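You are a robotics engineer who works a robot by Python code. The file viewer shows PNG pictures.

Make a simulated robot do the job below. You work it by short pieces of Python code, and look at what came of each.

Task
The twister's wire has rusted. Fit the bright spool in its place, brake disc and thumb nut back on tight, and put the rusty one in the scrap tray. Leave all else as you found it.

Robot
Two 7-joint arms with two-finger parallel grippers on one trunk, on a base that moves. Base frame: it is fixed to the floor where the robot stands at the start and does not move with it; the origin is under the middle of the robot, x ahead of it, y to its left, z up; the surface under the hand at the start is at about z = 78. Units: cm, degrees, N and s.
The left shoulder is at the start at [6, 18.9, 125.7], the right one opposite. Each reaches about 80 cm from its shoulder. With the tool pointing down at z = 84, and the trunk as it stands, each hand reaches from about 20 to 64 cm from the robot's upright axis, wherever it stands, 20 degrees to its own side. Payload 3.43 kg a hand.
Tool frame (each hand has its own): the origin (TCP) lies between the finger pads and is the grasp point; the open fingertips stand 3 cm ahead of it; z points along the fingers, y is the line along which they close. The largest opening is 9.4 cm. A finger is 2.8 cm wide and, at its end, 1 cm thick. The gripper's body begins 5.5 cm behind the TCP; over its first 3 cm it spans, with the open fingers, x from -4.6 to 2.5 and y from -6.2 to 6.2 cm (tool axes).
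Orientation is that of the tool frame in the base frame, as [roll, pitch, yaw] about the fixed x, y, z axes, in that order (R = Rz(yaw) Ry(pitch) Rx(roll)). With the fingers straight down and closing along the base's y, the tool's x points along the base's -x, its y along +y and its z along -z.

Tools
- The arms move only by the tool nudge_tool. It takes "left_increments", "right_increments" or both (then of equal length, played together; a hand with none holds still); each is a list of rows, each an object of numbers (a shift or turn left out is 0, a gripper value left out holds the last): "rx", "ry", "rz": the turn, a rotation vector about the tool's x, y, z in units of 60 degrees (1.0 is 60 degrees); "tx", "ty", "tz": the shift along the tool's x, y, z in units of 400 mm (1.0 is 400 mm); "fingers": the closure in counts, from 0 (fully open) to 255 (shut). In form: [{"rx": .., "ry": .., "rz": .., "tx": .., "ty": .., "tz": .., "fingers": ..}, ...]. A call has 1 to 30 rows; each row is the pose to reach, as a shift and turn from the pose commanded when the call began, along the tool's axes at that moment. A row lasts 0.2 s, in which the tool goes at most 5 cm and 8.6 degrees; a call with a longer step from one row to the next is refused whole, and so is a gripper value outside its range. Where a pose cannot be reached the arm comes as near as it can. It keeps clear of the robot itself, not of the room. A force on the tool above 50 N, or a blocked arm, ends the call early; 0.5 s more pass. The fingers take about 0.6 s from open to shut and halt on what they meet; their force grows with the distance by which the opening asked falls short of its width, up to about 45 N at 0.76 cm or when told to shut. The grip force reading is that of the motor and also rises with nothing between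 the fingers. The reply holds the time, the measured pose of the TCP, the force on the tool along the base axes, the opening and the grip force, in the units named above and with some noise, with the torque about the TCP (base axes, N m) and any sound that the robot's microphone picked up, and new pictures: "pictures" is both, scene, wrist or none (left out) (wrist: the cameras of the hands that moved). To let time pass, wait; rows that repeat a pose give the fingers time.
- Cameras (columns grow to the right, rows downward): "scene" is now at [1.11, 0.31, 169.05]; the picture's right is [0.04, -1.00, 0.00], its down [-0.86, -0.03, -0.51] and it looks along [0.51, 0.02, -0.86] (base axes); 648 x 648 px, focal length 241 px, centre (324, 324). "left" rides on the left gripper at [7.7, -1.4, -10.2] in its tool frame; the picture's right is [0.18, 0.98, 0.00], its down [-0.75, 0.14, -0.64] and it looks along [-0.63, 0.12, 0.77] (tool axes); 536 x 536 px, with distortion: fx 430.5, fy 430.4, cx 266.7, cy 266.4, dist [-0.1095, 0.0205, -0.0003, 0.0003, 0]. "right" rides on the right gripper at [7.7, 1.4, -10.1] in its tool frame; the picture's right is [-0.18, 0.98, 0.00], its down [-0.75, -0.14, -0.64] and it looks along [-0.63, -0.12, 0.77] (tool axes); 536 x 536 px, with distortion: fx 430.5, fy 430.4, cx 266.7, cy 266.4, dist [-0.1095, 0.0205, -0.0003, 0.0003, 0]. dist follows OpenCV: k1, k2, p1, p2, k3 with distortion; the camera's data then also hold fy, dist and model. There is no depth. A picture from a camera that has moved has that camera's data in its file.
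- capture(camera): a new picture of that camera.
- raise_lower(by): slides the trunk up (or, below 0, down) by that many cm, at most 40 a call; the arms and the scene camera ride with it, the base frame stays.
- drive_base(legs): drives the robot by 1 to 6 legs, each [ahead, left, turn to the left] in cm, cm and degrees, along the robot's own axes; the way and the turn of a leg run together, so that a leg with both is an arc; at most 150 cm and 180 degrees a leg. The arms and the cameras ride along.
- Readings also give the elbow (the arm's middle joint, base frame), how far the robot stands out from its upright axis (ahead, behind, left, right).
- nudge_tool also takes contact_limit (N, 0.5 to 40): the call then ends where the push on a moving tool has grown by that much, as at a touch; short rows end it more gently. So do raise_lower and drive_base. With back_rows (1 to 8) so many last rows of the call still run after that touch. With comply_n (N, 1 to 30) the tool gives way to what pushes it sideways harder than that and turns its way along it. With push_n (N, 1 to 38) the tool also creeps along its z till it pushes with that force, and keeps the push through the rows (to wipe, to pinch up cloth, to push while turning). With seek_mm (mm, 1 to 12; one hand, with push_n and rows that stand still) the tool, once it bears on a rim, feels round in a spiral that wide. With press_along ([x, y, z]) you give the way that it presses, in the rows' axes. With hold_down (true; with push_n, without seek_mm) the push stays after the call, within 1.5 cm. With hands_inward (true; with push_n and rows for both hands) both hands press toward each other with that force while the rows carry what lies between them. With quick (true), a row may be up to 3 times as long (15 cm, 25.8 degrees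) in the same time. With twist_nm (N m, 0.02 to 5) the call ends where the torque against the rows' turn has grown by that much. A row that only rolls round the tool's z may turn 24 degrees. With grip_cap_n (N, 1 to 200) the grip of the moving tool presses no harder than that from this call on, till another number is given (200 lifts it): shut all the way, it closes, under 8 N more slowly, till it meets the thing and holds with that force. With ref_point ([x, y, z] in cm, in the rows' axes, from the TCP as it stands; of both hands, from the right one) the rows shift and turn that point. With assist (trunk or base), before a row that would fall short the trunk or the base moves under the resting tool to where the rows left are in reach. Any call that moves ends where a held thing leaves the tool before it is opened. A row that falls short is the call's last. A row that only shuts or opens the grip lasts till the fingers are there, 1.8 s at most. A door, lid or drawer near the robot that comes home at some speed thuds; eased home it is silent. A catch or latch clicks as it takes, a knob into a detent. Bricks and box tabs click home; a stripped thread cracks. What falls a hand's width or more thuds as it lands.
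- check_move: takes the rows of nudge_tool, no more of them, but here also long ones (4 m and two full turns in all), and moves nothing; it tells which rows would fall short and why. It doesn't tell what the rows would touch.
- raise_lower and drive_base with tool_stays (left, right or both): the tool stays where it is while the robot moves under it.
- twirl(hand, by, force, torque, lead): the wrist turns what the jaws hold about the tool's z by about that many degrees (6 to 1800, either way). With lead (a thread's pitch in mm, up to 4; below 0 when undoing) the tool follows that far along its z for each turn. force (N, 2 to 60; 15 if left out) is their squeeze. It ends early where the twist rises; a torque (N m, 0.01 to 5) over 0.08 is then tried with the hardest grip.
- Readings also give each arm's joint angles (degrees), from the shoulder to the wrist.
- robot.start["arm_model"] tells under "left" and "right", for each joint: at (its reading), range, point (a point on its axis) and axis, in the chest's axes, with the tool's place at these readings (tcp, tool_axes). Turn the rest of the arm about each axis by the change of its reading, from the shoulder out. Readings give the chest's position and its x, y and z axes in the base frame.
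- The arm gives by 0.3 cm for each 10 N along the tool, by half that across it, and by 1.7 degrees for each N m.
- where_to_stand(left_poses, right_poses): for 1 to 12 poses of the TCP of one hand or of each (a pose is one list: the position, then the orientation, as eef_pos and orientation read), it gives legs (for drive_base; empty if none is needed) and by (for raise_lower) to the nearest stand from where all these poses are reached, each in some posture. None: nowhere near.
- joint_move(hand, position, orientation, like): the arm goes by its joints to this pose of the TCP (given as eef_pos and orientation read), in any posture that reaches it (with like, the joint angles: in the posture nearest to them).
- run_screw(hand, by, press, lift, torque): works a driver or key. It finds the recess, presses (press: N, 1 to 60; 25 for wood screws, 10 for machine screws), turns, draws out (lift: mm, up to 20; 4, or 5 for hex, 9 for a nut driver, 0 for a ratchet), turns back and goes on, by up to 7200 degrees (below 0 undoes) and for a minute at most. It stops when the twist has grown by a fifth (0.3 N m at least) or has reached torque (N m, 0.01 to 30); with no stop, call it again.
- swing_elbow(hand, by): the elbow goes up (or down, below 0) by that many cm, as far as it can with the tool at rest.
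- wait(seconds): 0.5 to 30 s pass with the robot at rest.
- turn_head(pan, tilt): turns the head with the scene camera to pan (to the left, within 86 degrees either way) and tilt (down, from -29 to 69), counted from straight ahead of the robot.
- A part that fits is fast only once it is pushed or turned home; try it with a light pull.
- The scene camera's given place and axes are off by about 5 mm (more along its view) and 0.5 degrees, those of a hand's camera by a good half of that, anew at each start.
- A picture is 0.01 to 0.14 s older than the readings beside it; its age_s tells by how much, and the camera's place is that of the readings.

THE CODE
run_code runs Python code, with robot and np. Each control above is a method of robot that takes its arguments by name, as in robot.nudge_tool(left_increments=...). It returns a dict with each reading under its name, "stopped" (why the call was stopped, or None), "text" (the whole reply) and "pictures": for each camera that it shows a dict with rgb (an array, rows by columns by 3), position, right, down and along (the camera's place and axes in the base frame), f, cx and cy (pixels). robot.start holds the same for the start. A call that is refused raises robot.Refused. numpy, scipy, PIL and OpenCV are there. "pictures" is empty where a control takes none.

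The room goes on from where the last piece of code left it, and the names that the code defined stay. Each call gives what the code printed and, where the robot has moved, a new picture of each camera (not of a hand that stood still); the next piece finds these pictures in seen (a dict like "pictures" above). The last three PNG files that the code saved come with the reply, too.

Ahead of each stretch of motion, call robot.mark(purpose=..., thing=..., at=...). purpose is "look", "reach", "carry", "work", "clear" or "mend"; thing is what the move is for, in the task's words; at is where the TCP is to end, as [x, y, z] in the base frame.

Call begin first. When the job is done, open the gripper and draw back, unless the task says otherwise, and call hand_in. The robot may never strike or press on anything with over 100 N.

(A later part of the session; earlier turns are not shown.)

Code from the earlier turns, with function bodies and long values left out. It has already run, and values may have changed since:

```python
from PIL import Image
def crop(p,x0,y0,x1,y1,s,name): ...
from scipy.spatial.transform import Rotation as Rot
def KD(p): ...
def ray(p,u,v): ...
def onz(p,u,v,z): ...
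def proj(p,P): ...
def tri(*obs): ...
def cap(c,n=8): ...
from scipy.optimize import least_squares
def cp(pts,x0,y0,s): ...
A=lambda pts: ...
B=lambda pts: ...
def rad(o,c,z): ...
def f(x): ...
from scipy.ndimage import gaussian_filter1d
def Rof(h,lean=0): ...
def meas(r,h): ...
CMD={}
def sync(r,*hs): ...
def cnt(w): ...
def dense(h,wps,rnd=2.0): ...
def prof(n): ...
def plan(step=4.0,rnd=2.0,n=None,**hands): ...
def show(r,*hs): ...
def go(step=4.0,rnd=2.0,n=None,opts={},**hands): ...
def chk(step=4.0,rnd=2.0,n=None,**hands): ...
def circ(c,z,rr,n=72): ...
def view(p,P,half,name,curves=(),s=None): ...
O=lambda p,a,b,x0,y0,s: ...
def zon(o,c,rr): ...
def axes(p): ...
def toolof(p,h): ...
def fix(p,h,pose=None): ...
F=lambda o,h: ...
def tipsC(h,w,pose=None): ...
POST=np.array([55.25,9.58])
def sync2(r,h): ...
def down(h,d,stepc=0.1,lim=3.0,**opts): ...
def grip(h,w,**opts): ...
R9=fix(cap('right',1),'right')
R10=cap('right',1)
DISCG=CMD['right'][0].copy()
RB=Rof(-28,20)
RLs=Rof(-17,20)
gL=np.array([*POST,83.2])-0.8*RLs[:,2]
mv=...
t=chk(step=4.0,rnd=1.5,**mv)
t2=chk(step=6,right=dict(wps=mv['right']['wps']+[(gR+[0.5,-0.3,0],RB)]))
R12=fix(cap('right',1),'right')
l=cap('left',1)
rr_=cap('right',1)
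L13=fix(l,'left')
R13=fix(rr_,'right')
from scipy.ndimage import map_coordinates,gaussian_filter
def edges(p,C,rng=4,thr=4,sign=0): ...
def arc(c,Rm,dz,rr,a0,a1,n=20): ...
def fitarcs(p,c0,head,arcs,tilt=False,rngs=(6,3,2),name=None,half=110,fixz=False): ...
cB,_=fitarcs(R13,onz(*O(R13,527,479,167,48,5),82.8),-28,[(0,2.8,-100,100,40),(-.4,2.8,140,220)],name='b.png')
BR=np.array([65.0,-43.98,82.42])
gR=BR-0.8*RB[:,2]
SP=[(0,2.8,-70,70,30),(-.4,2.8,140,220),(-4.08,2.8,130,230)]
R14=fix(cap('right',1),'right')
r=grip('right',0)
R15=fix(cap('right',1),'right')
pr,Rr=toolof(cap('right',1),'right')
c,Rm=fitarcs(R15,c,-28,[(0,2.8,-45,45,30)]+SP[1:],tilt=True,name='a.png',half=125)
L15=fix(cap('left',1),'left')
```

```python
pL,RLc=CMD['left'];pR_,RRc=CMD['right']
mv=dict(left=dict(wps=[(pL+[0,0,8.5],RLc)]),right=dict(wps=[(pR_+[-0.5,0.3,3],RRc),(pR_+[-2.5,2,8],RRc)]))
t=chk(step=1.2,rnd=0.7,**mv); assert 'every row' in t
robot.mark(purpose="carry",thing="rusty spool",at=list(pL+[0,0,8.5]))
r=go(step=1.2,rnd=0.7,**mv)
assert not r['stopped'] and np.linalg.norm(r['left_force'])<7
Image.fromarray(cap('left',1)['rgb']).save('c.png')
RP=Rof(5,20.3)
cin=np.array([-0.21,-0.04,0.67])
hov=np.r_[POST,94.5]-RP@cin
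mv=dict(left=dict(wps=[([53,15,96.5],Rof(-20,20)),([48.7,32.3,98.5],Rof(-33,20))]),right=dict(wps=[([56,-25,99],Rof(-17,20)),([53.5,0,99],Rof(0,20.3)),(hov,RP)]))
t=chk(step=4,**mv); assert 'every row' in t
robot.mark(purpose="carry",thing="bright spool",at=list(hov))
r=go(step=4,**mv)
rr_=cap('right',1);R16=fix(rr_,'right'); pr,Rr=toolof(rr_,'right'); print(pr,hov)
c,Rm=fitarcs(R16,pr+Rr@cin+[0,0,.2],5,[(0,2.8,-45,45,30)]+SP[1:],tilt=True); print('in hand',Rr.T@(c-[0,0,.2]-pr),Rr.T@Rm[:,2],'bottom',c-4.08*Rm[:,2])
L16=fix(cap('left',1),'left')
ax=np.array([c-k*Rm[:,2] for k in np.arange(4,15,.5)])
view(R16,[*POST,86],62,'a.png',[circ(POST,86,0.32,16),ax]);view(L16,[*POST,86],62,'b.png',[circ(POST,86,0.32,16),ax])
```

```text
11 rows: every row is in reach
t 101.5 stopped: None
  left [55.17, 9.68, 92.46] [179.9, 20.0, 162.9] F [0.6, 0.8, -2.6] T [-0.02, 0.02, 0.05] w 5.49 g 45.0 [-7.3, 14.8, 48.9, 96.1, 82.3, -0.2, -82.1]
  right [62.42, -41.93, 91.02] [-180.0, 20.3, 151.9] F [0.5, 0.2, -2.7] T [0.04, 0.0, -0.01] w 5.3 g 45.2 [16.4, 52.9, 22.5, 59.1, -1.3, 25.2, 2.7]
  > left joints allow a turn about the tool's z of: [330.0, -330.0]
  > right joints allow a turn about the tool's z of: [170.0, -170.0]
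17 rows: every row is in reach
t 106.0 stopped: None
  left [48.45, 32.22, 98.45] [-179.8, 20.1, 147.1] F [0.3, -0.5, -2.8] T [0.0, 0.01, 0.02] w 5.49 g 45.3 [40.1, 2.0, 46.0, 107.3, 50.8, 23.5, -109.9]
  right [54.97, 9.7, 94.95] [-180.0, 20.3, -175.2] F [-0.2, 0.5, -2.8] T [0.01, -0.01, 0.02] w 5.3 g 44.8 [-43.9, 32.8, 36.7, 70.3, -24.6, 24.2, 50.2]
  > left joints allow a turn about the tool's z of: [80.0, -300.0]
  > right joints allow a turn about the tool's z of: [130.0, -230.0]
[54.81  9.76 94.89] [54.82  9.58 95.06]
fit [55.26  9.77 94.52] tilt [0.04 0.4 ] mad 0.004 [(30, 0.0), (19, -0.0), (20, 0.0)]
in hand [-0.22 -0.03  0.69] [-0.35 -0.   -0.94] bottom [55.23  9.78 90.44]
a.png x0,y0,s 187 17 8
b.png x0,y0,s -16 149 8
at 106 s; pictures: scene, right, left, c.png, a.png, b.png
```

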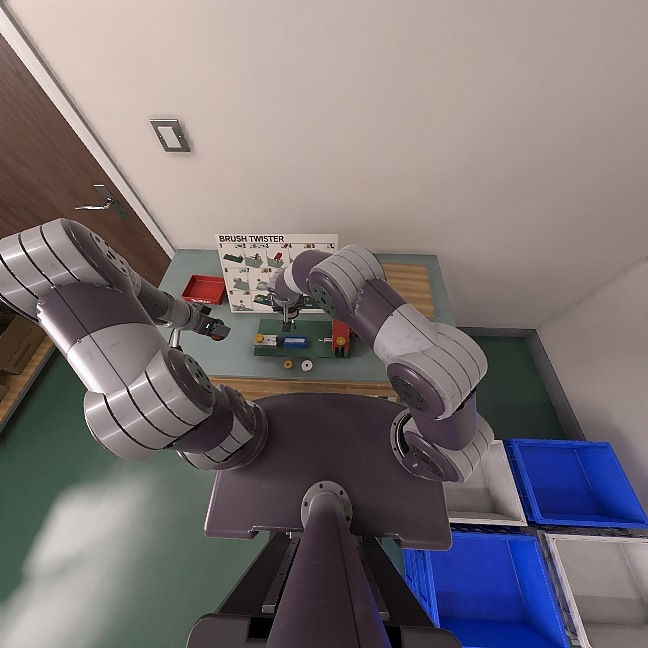

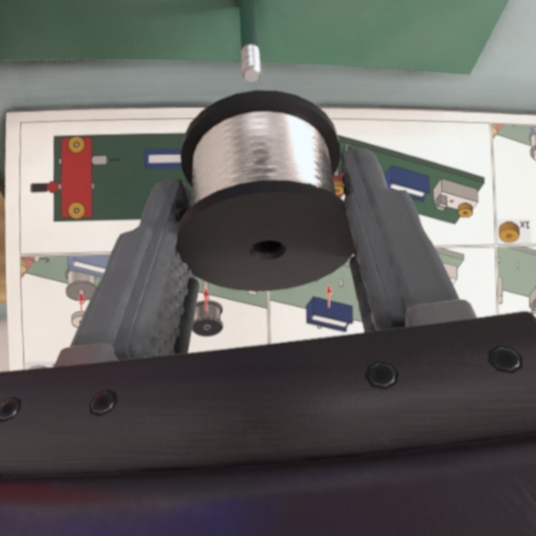

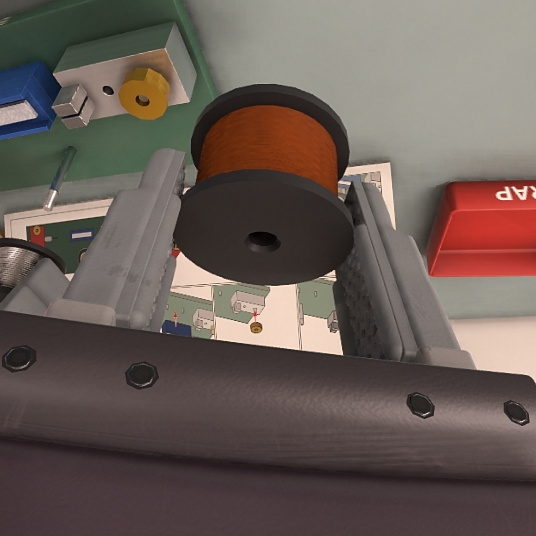

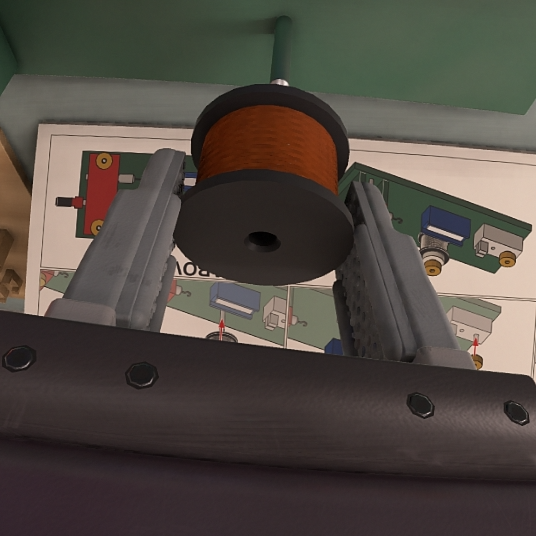

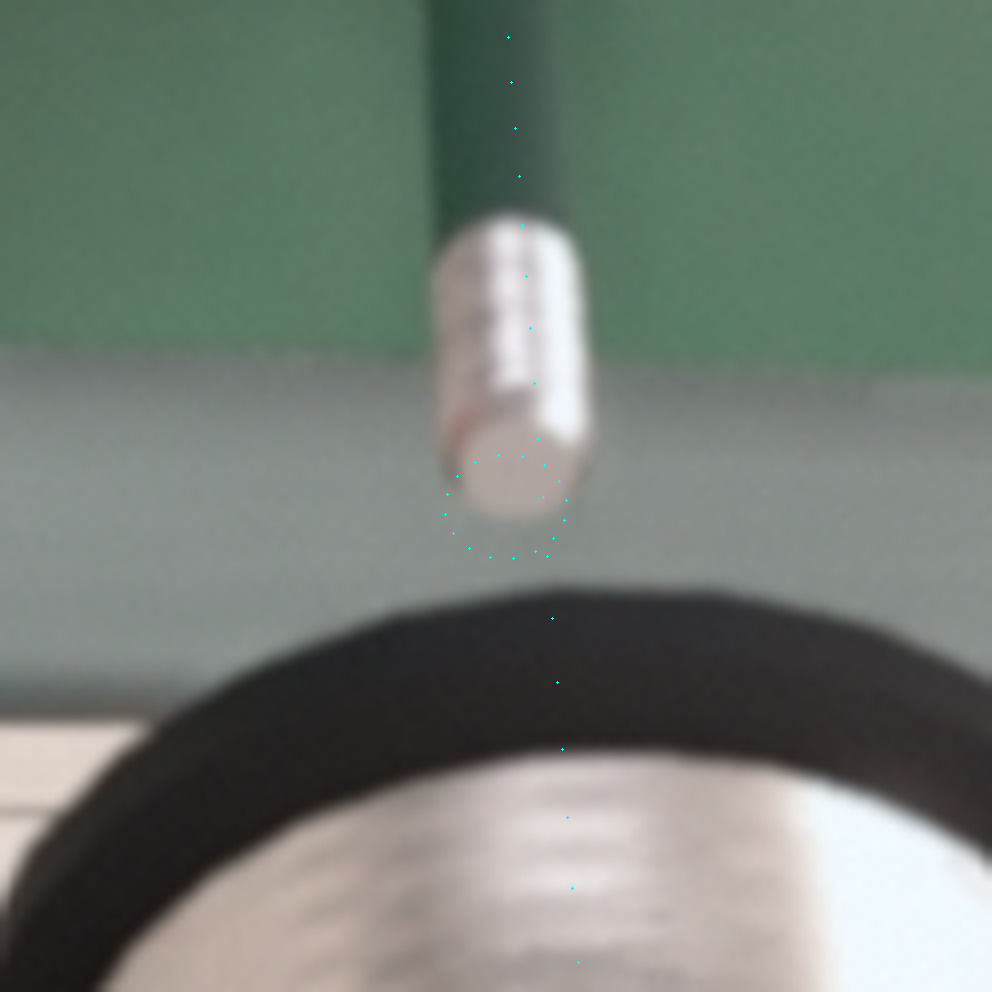

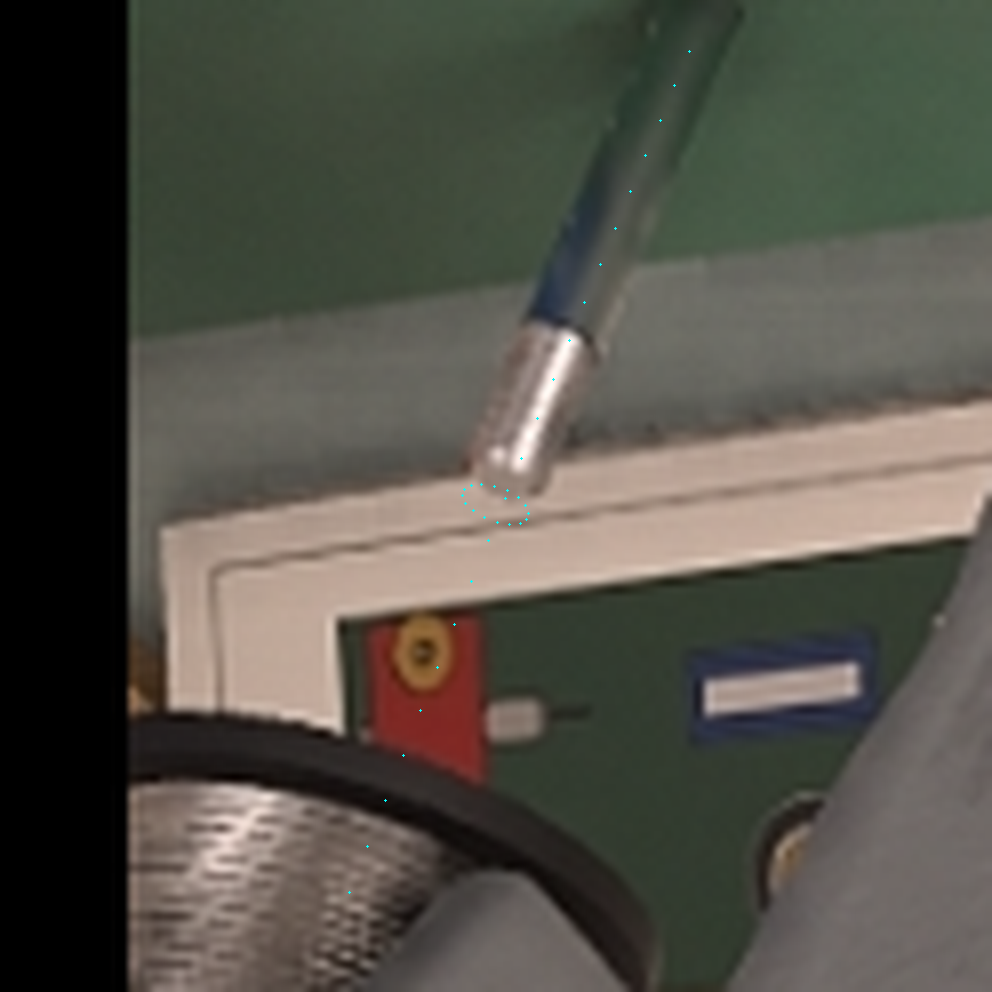

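```python
sync2(r,'right'); pr,Rr=CMD['right']; R16=fix(rr_,'right',CMD['right'])
c,Rm=fitarcs(R16,pr+Rr@cin+[0,0,.2],5,[(0,2.8,-45,45,30)]+SP[1:],tilt=True); bot=c-4.08*Rm[:,2]; print('bottom',bot)
for z in (85.8,85.9,86.0): print(z,onz(*O(R16,518,472,187,17,8),z),onz(*O(R9,512,668,167,109,5),z),onz(*O(fix(R10,'right'),508,683,167,106,5),z),onz(*O(L16,508,482,-16,149,8),z))
print('disc hole',onz(*O(R9,512,530,167,109,5),84.4))
cl,_=fitarcs(L16,bot-[0,0,.25],-59,[(0,2.8,95,180,30)],fixz=True,name='a.png',half=60,rngs=(4,3,2))
lat=np.array([0.857,0.515,0]); print('lateral: spool',cl@lat,'stud',onz(*O(L16,508,482,-16,149,8),85.75)@lat,onz(*O(L16,560,340,-16,149,8),84.1)@lat)
```

```text
fit [55.33  9.74 94.56] tilt [0.07 0.34] mad 0.005 [(30, -0.001), (19, -0.0), (20, 0.0)]
bottom [55.31  9.75 90.48]
85.8 [55.29  9.63 85.8 ] [55.33  9.6  85.8 ] [55.4   9.72 85.8 ] [55.2   9.71 85.8 ]
85.9 [55.22  9.63 85.9 ] [55.25  9.61 85.9 ] [55.33  9.72 85.9 ] [55.11  9.85 85.9 ]
86.0 [55.15  9.64 86.  ] [55.18  9.62 86.  ] [55.26  9.73 86.  ] [55.02  9.99 86.  ]
disc hole [55.22  9.63 84.4 ]
fit [55.36  9.47 90.23] tilt [-0.  0.] mad 0.024 [(30, -0.001)]
a.png x0,y0,s -28 186 8
lateral: spool 52.32273580087021 stud 52.306713290561675 52.24502716002467
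at 106 s; pictures: a.png
```

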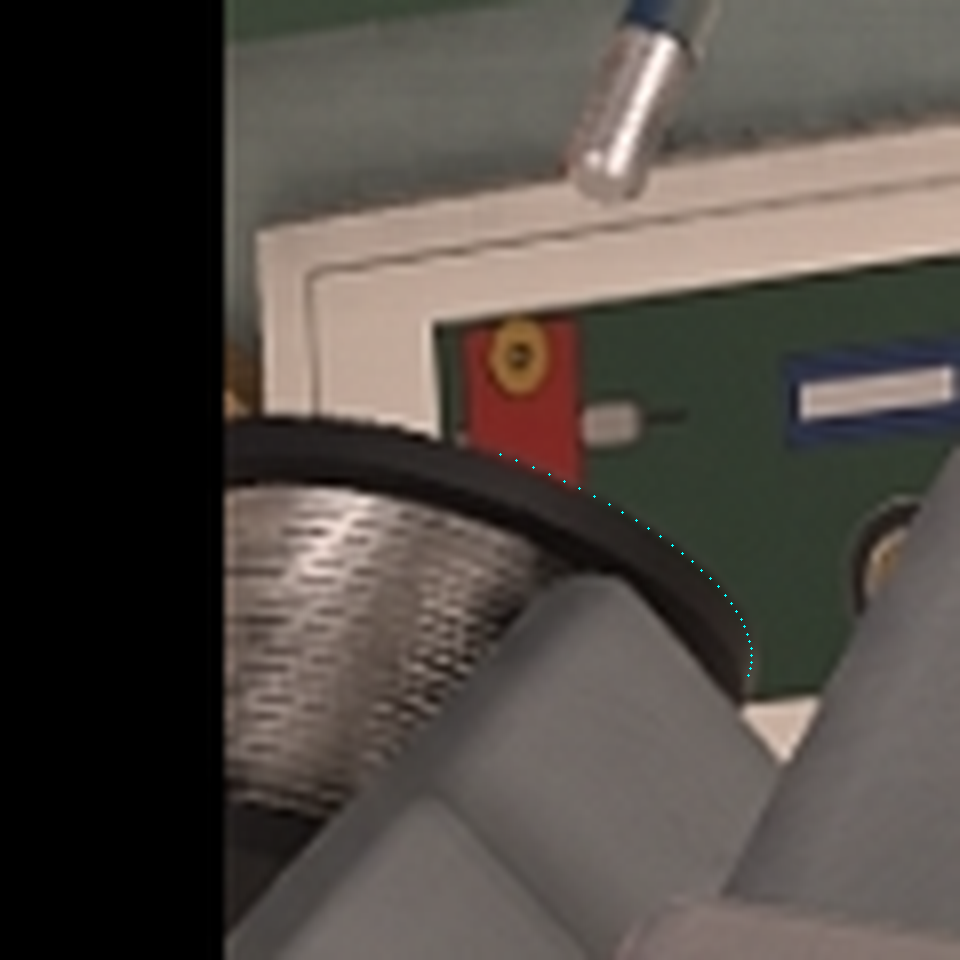

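```python
POST=np.array([55.23,9.63])
def slide(h,offs,lim,**opts):
    p,R=CMD[h]
    rows=[dict(zip(('tx','ty','tz'),map(float,R.T@np.array(o)/40))) for o in offs]
    r=robot.nudge_tool(**{h+'_increments':rows},contact_limit=lim,**opts); show(r,h)
    if r['stopped']: print('  at',sync2(r,h))
    else: CMD[h]=(p+offs[-1],R)
    return r
d=np.cumsum([1.]*4+[.15]*8+[1.06]*5+[.13]*10)
offs=[np.array([-0.06*min(1,k/2),-0.12*min(1,k/2),-k]) for k in d]
robot.mark(purpose="carry",thing="bright spool",at=list(CMD['right'][0]+[-.06,-.12,-11.2]))
z0=CMD['right'][0][2]
r=slide('right',offs,6); print('went down',z0-CMD['right'][0][2])
L17=fix(cap('left',1),'left');view(L17,[*POST,83],62,'b.png')
rr_=cap('right',1);R17=fix(rr_,'right',CMD['right']);pr,Rr=CMD['right']
c,Rm=fitarcs(R17,pr+Rr@cin+[0,0,.2],5,[(0,2.8,-50,-20),(0,2.8,20,50),(-.4,2.8,140,220)],tilt=True,name='a.png',half=125)
```

```text
t 110.7 stopped: stopped in row 15 (right hand): the force on the tool changed by as much as was asked; the commanded pose now lies on the row's line, as far along as the tool got
  right [54.99, 9.6, 87.96] [179.6, 20.3, -175.4] F [-0.8, 3.8, -2.7] T [0.14, 0.02, -0.01] w 5.3 g 45.3 [-43.3, 41.0, 40.9, 64.3, -30.7, 18.1, 56.5]
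  > right joints allow a turn about the tool's z of: [130.0, -240.0]
  > stopped in row 15 (right hand): the force on the tool changed by as much as was asked; the commanded pose now lies on the row's line, as far along as the tool got
  at [54.99  9.56 87.98]
went down 6.940275427469288
b.png x0,y0,s -3 122 8
fit [55.41  9.57 87.63] tilt [0.38 0.29] mad 0.006 [(3, 0.0), (19, -0.004), (20, -0.002)]
a.png x0,y0,s 139 99 4
at 111 s; pictures: scene, right, b.png, a.png
```

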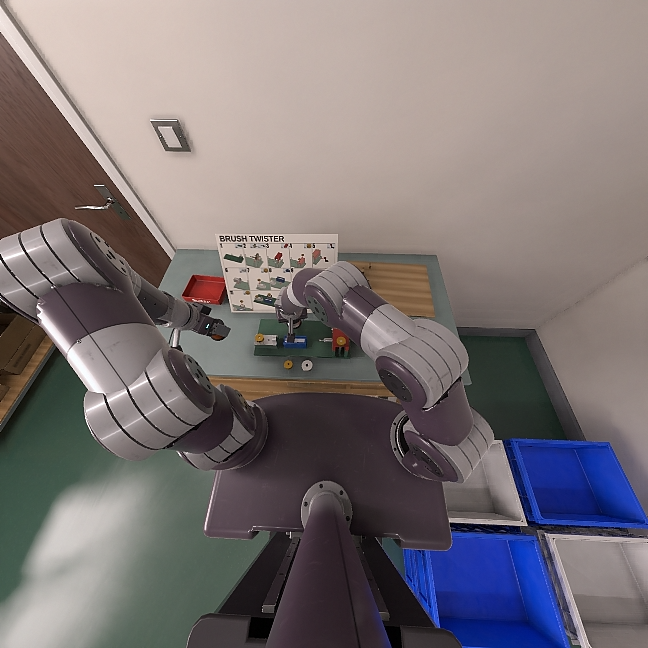

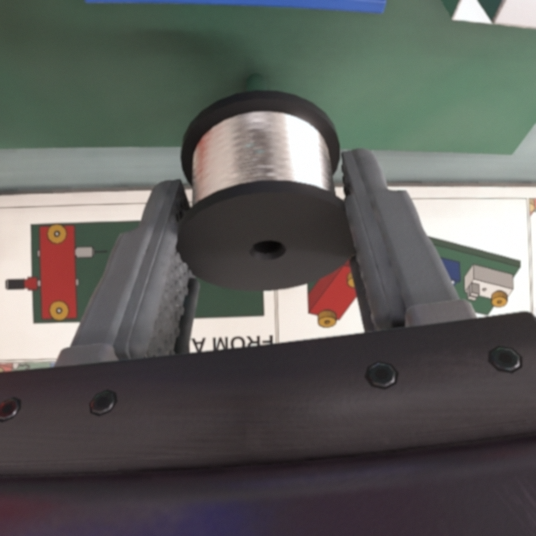

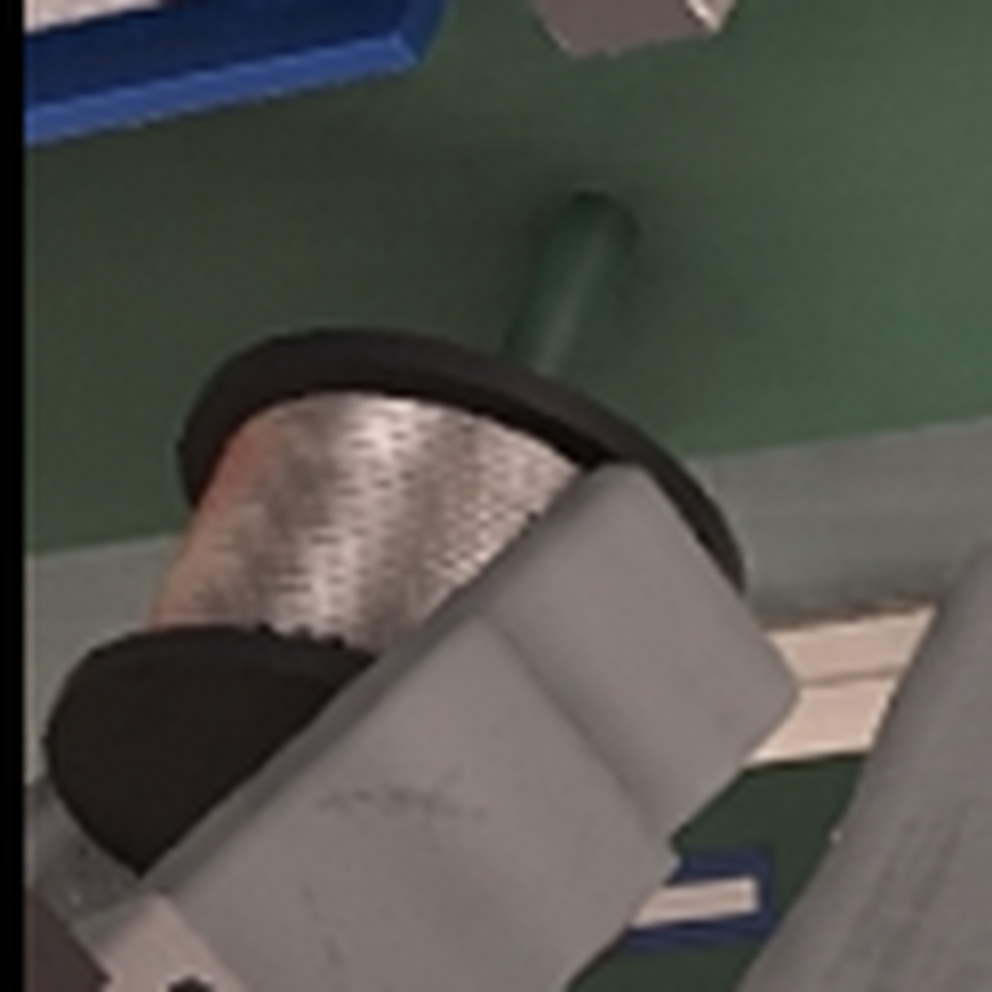

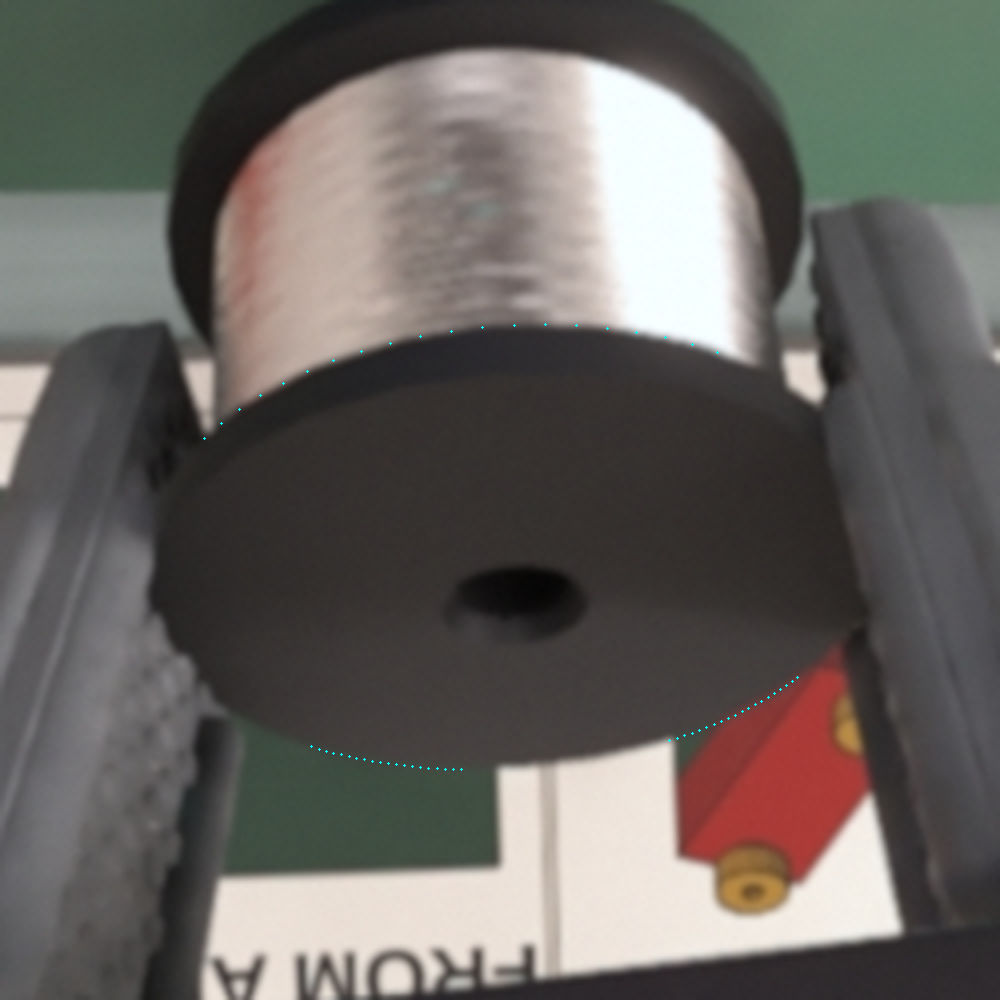

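```python
d=np.cumsum([.3]+[.41]*8+[.13]*11)
offs=[np.array([-0.06*min(1,k/.7),0.12*min(1,k/.5),-k]) for k in d]
z0=CMD['right'][0][2]
r=slide('right',offs,8); print('went down',z0-CMD['right'][0][2])
L17=fix(cap('left',1),'left');view(L17,[*POST,83],62,'b.png')
rr_=cap('right',1);R17=fix(rr_,'right',CMD['right']);pr,Rr=CMD['right']
c,Rm=fitarcs(R17,pr+Rr@cin+[0,0,.2],5,[(0,2.8,-50,-20),(0,2.8,20,50),(-.4,2.8,140,220)],tilt=True,name='a.png',half=125)
```

```text
t 114.8 stopped: stopped in row 18 (right hand): the force on the tool changed by as much as was asked; the commanded pose now lies on the row's line, as far along as the tool got
  right [54.93, 9.57, 83.68] [179.8, 20.6, -175.2] F [-0.9, 4.3, -3.7] T [0.03, 0.01, 0.03] w 5.3 g 45.5 [-43.5, 46.3, 44.4, 57.7, -36.5, 16.1, 62.5]
  > right joints allow a turn about the tool's z of: [120.0, -260.0]
  > stopped in row 18 (right hand): the force on the tool changed by as much as was asked; the commanded pose now lies on the row's line, as far along as the tool got
  at [54.95  9.57 83.73]
went down 4.253269997787427
b.png x0,y0,s -3 122 8
fit [55.32  9.58 83.41] tilt [0.12 0.39] mad 0.005 [(20, -0.001), (20, -0.001), (19, 0.0)]
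a.png x0,y0,s 139 98 4
at 115 s; pictures: scene, right, b.png, a.png
```

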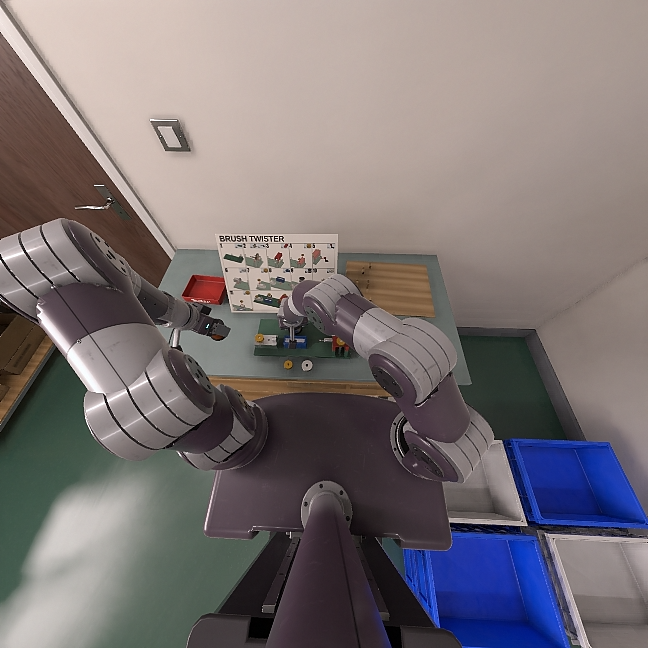

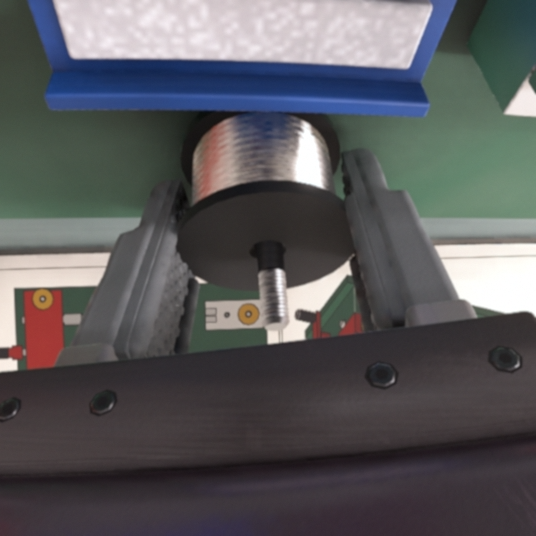

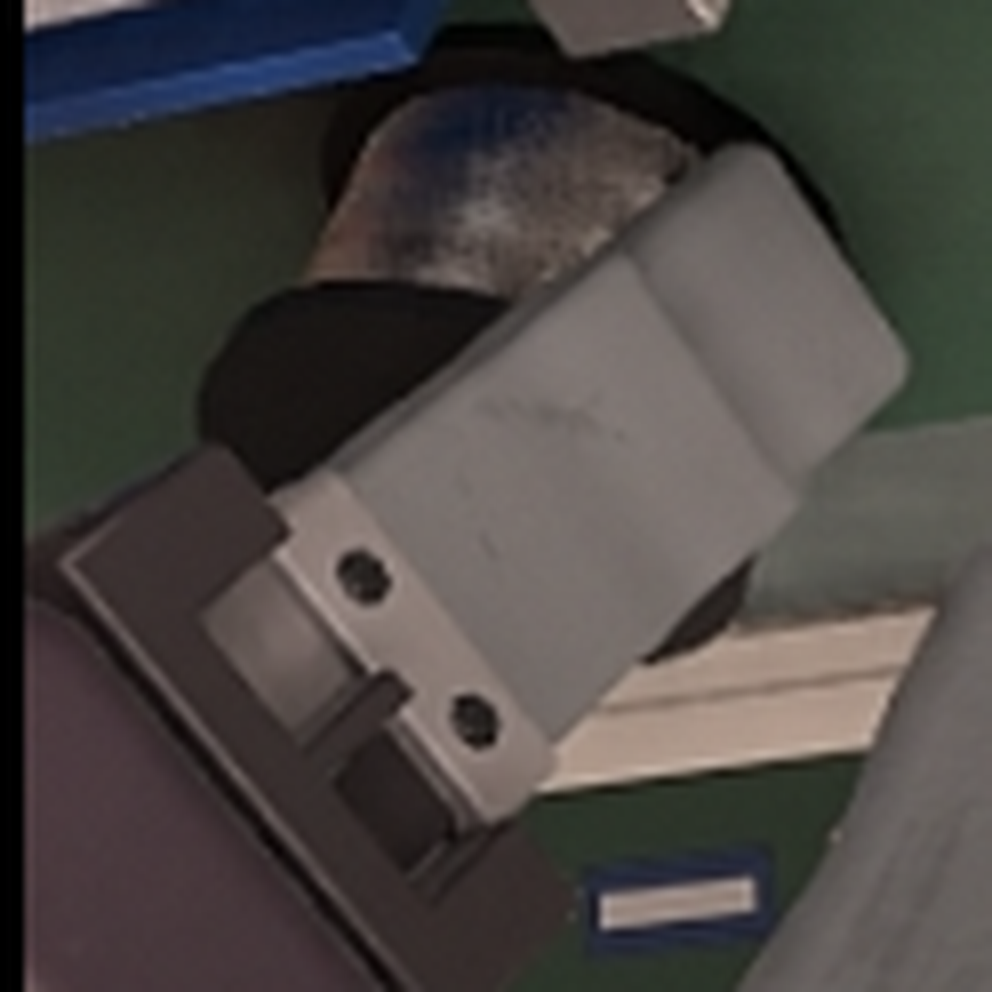

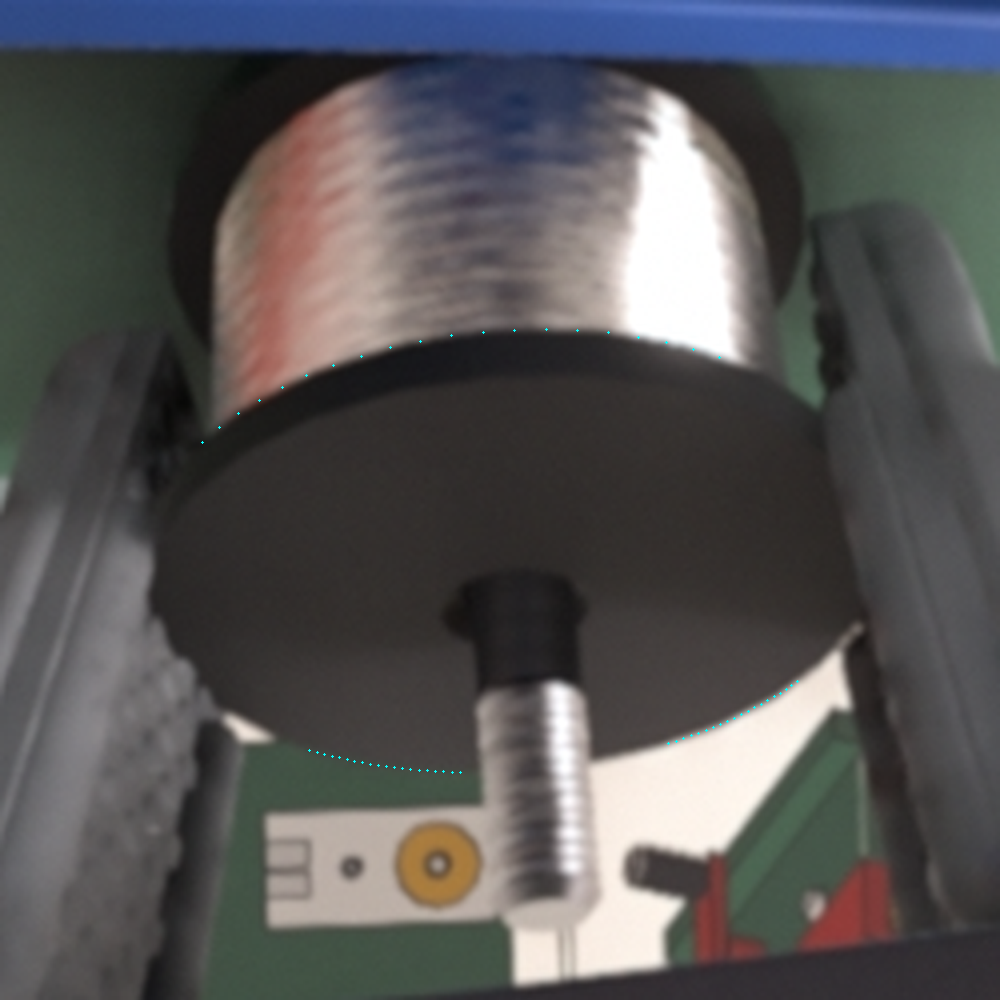

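```python
DA=[(0,1.9,-70,70,30),(-1.0,1.9,125,235,25)]
cD,_=fitarcs(R12,np.r_[DISCG[:2],79.0],3.7,DA)
cD9,_=fitarcs(R9,np.r_[POST,84.4],3.7,DA)
p0,Rc=CMD['right']
robot.mark(purpose="clear",thing="bright spool",at=list(p0+[-2,0,7.5]))
r=grip('right',7.0)
robot.mark(purpose="reach",thing="brake disc",at=list(DISCG))
r=go(step=3.2,rnd=1.2,right=dict(wps=[(p0+[-2,0,7.5],Rc),([43,7.2,91],Rof(3.7,3)),([*DISCG[:2],86.5],Rof(3.7)),(DISCG+[0,0,0.25],Rof(3.7))],w=5.0,wi=5))
sync2(r,'right');R18=fix(cap('right',1),'right',CMD['right']);pr,Rr=CMD['right']
c,Rm=fitarcs(R18,cD,3.7,DA,name='a.png',half=100); print(pr,'in hand',Rr.T@(c-pr))
```

```text
fit [39.88  6.54 79.08] tilt [-0. -0.] mad 0.004 [(30, 0.0), (25, -0.0)]
fit [55.19  9.64 84.49] tilt [0. 0.] mad 0.004 [(30, 0.003), (25, -0.0)]
t 116.2 stopped: None
  right [54.95, 9.56, 83.69] [179.9, 20.5, -175.1] F [-0.1, -0.9, -0.2] T [-0.02, 0.0, 0.01] w 7.01 g 0.0 [-43.6, 46.6, 44.0, 57.7, -36.1, 16.3, 62.2]
  > right joints allow a turn about the tool's z of: [120.0, -260.0]
t 119.0 stopped: None
  right [39.91, 6.42, 81.48] [-179.7, -0.2, -176.1] F [0.2, 0.1, -0.3] T [0.0, -0.01, -0.01] w 4.96 g 0.0 [-47.6, 39.6, 44.9, 80.1, -0.7, 15.7, 34.4]
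  > right joints allow a turn about the tool's z of: [130.0, -200.0]
fit [40.03  6.54 78.89] tilt [-0. -0.] mad 0.004 [(30, -0.0), (25, 0.001)]
a.png x0,y0,s 169 97 5
[39.79  6.5  81.48] in hand [-0.25  0.05  2.59]
at 119 s; pictures: scene, right, a.png
```

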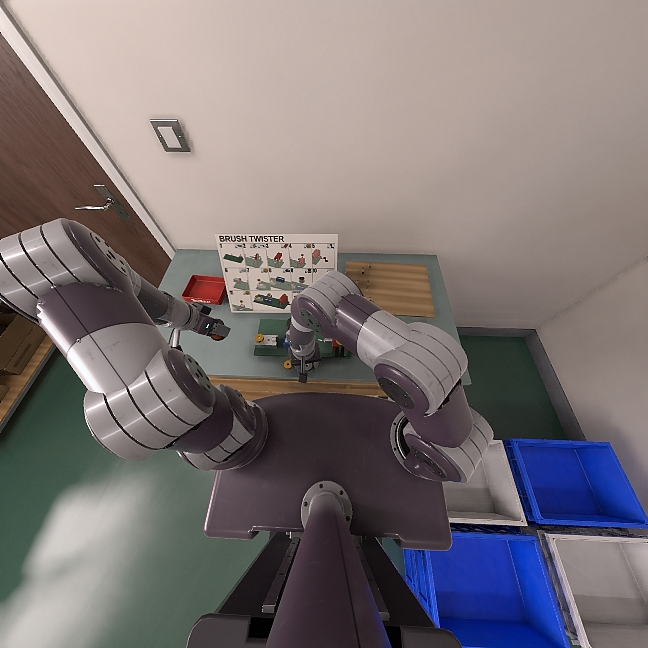

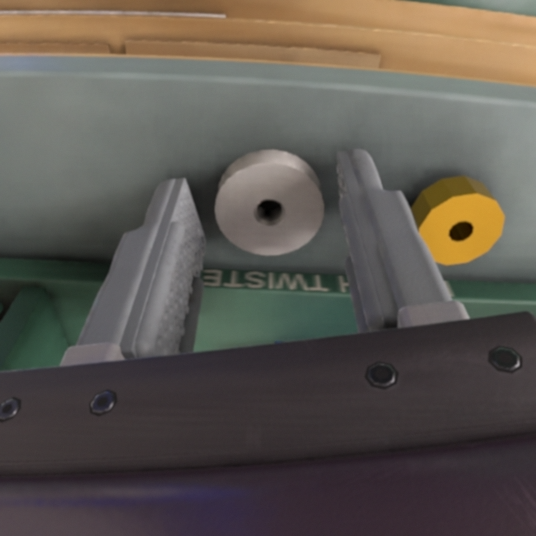

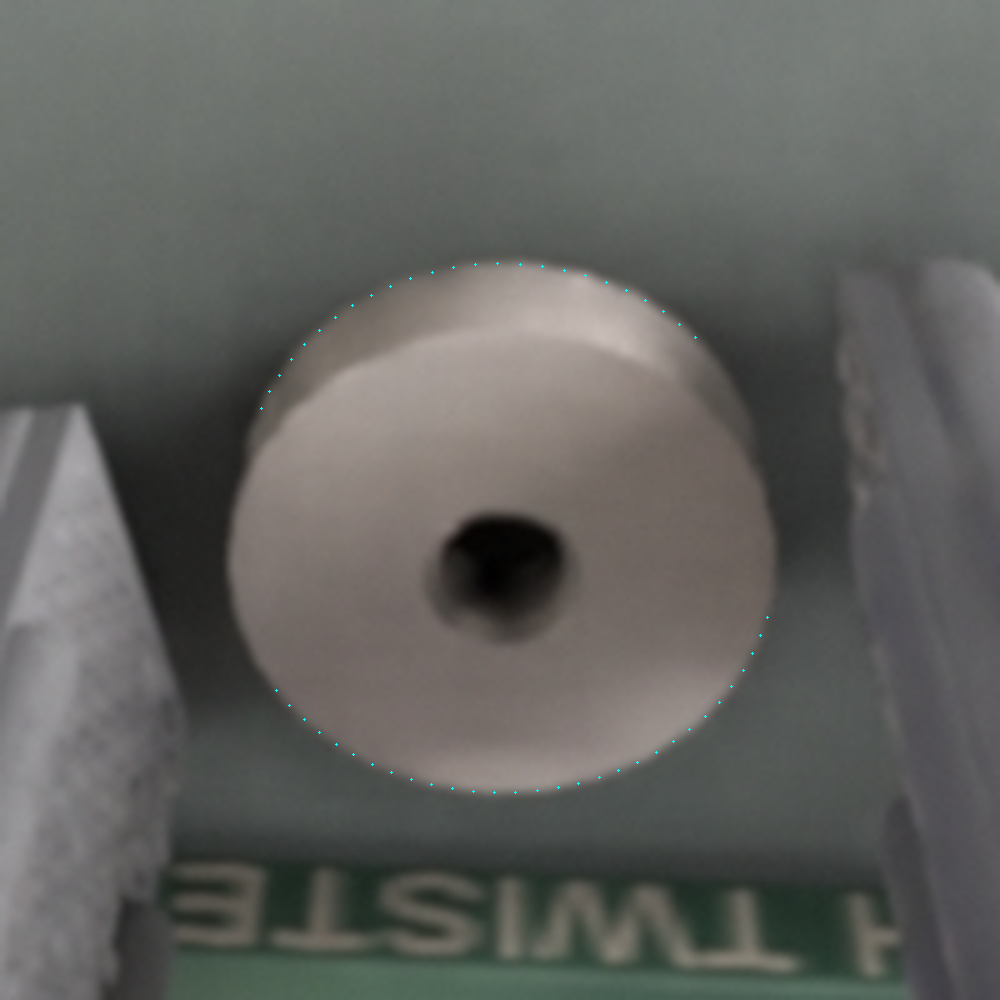

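```python
pg=CMD['right'][0]+[0.13,0.04,-0.25]
r=go(n=4,right=dict(wps=[(pg,Rof(3.7))],w=0,wi=2),opts=dict(grip_cap_n=25))
assert 3.4<r['right_gripper_width']<4.0
hov=np.r_[POST,93.8]
robot.mark(purpose="carry",thing="brake disc",at=[*POST,86.7])
r=go(step=3.2,rnd=1.2,right=dict(wps=[(pg+[0,0,7],Rof(3.7)),([49,8.5,94],Rof(3.7)),(hov,Rof(3.7))]))
sync2(r,'right');R19=fix(cap('right',1),'right',CMD['right']);pr,Rr=CMD['right']
c,Rm=fitarcs(R19,pr+Rr@[-.05,0,2.3],3.7,[(0,1.9,-55,55,30),DA[1]],name='a.png',half=100); print(pr,'in hand',Rr.T@(c-pr))
fitarcs(R19,c,3.7,[(0,1.9,-55,55,30),DA[1]],tilt=True)
ax=np.array([c-k*Rm[:,2] for k in np.arange(1,9,.5)])
L19=fix(cap('left',1),'left')
view(R19,[*POST,86],50,'b.png',[circ(POST,85.92,0.32,16),ax]);view(L19,[*POST,87],62,'c.png',[circ(POST,85.92,0.32,16),ax,circ(c,c[2]-1,1.9)])
```

```text
t 120.5 stopped: None
  right [39.81, 6.53, 81.25] [-179.8, 0.0, -176.5] F [0.5, 0.2, 0.2] T [0.05, 0.01, 0.01] w 3.56 g 22.0 [-47.4, 40.2, 44.9, 79.6, -0.6, 15.3, 34.5]
  > right joints allow a turn about the tool's z of: [130.0, -200.0]
t 123.0 stopped: None
  right [55.4, 9.52, 93.89] [-179.8, 0.0, -176.5] F [-0.3, -0.5, -1.0] T [0.01, 0.01, -0.01] w 3.56 g 21.5 [-39.6, 49.5, 22.2, 57.8, -0.2, 50.6, 26.3]
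  > right joints allow a turn about the tool's z of: [140.0, -190.0]
fit [55.32  9.53 91.77] tilt [-0. -0.] mad 0.017 [(29, 0.001), (25, -0.001)]
a.png x0,y0,s 166 98 5
[55.29  9.55 93.92] in hand [-0.03 -0.01  2.15]
fit [55.33  9.6  91.71] tilt [-5.6  -2.69] mad 0.011 [(30, -0.004), (25, 0.002)]
b.png x0,y0,s 218 91 10
c.png x0,y0,s -20 158 8
at 123 s; pictures: scene, right, a.png, b.png, c.png
```

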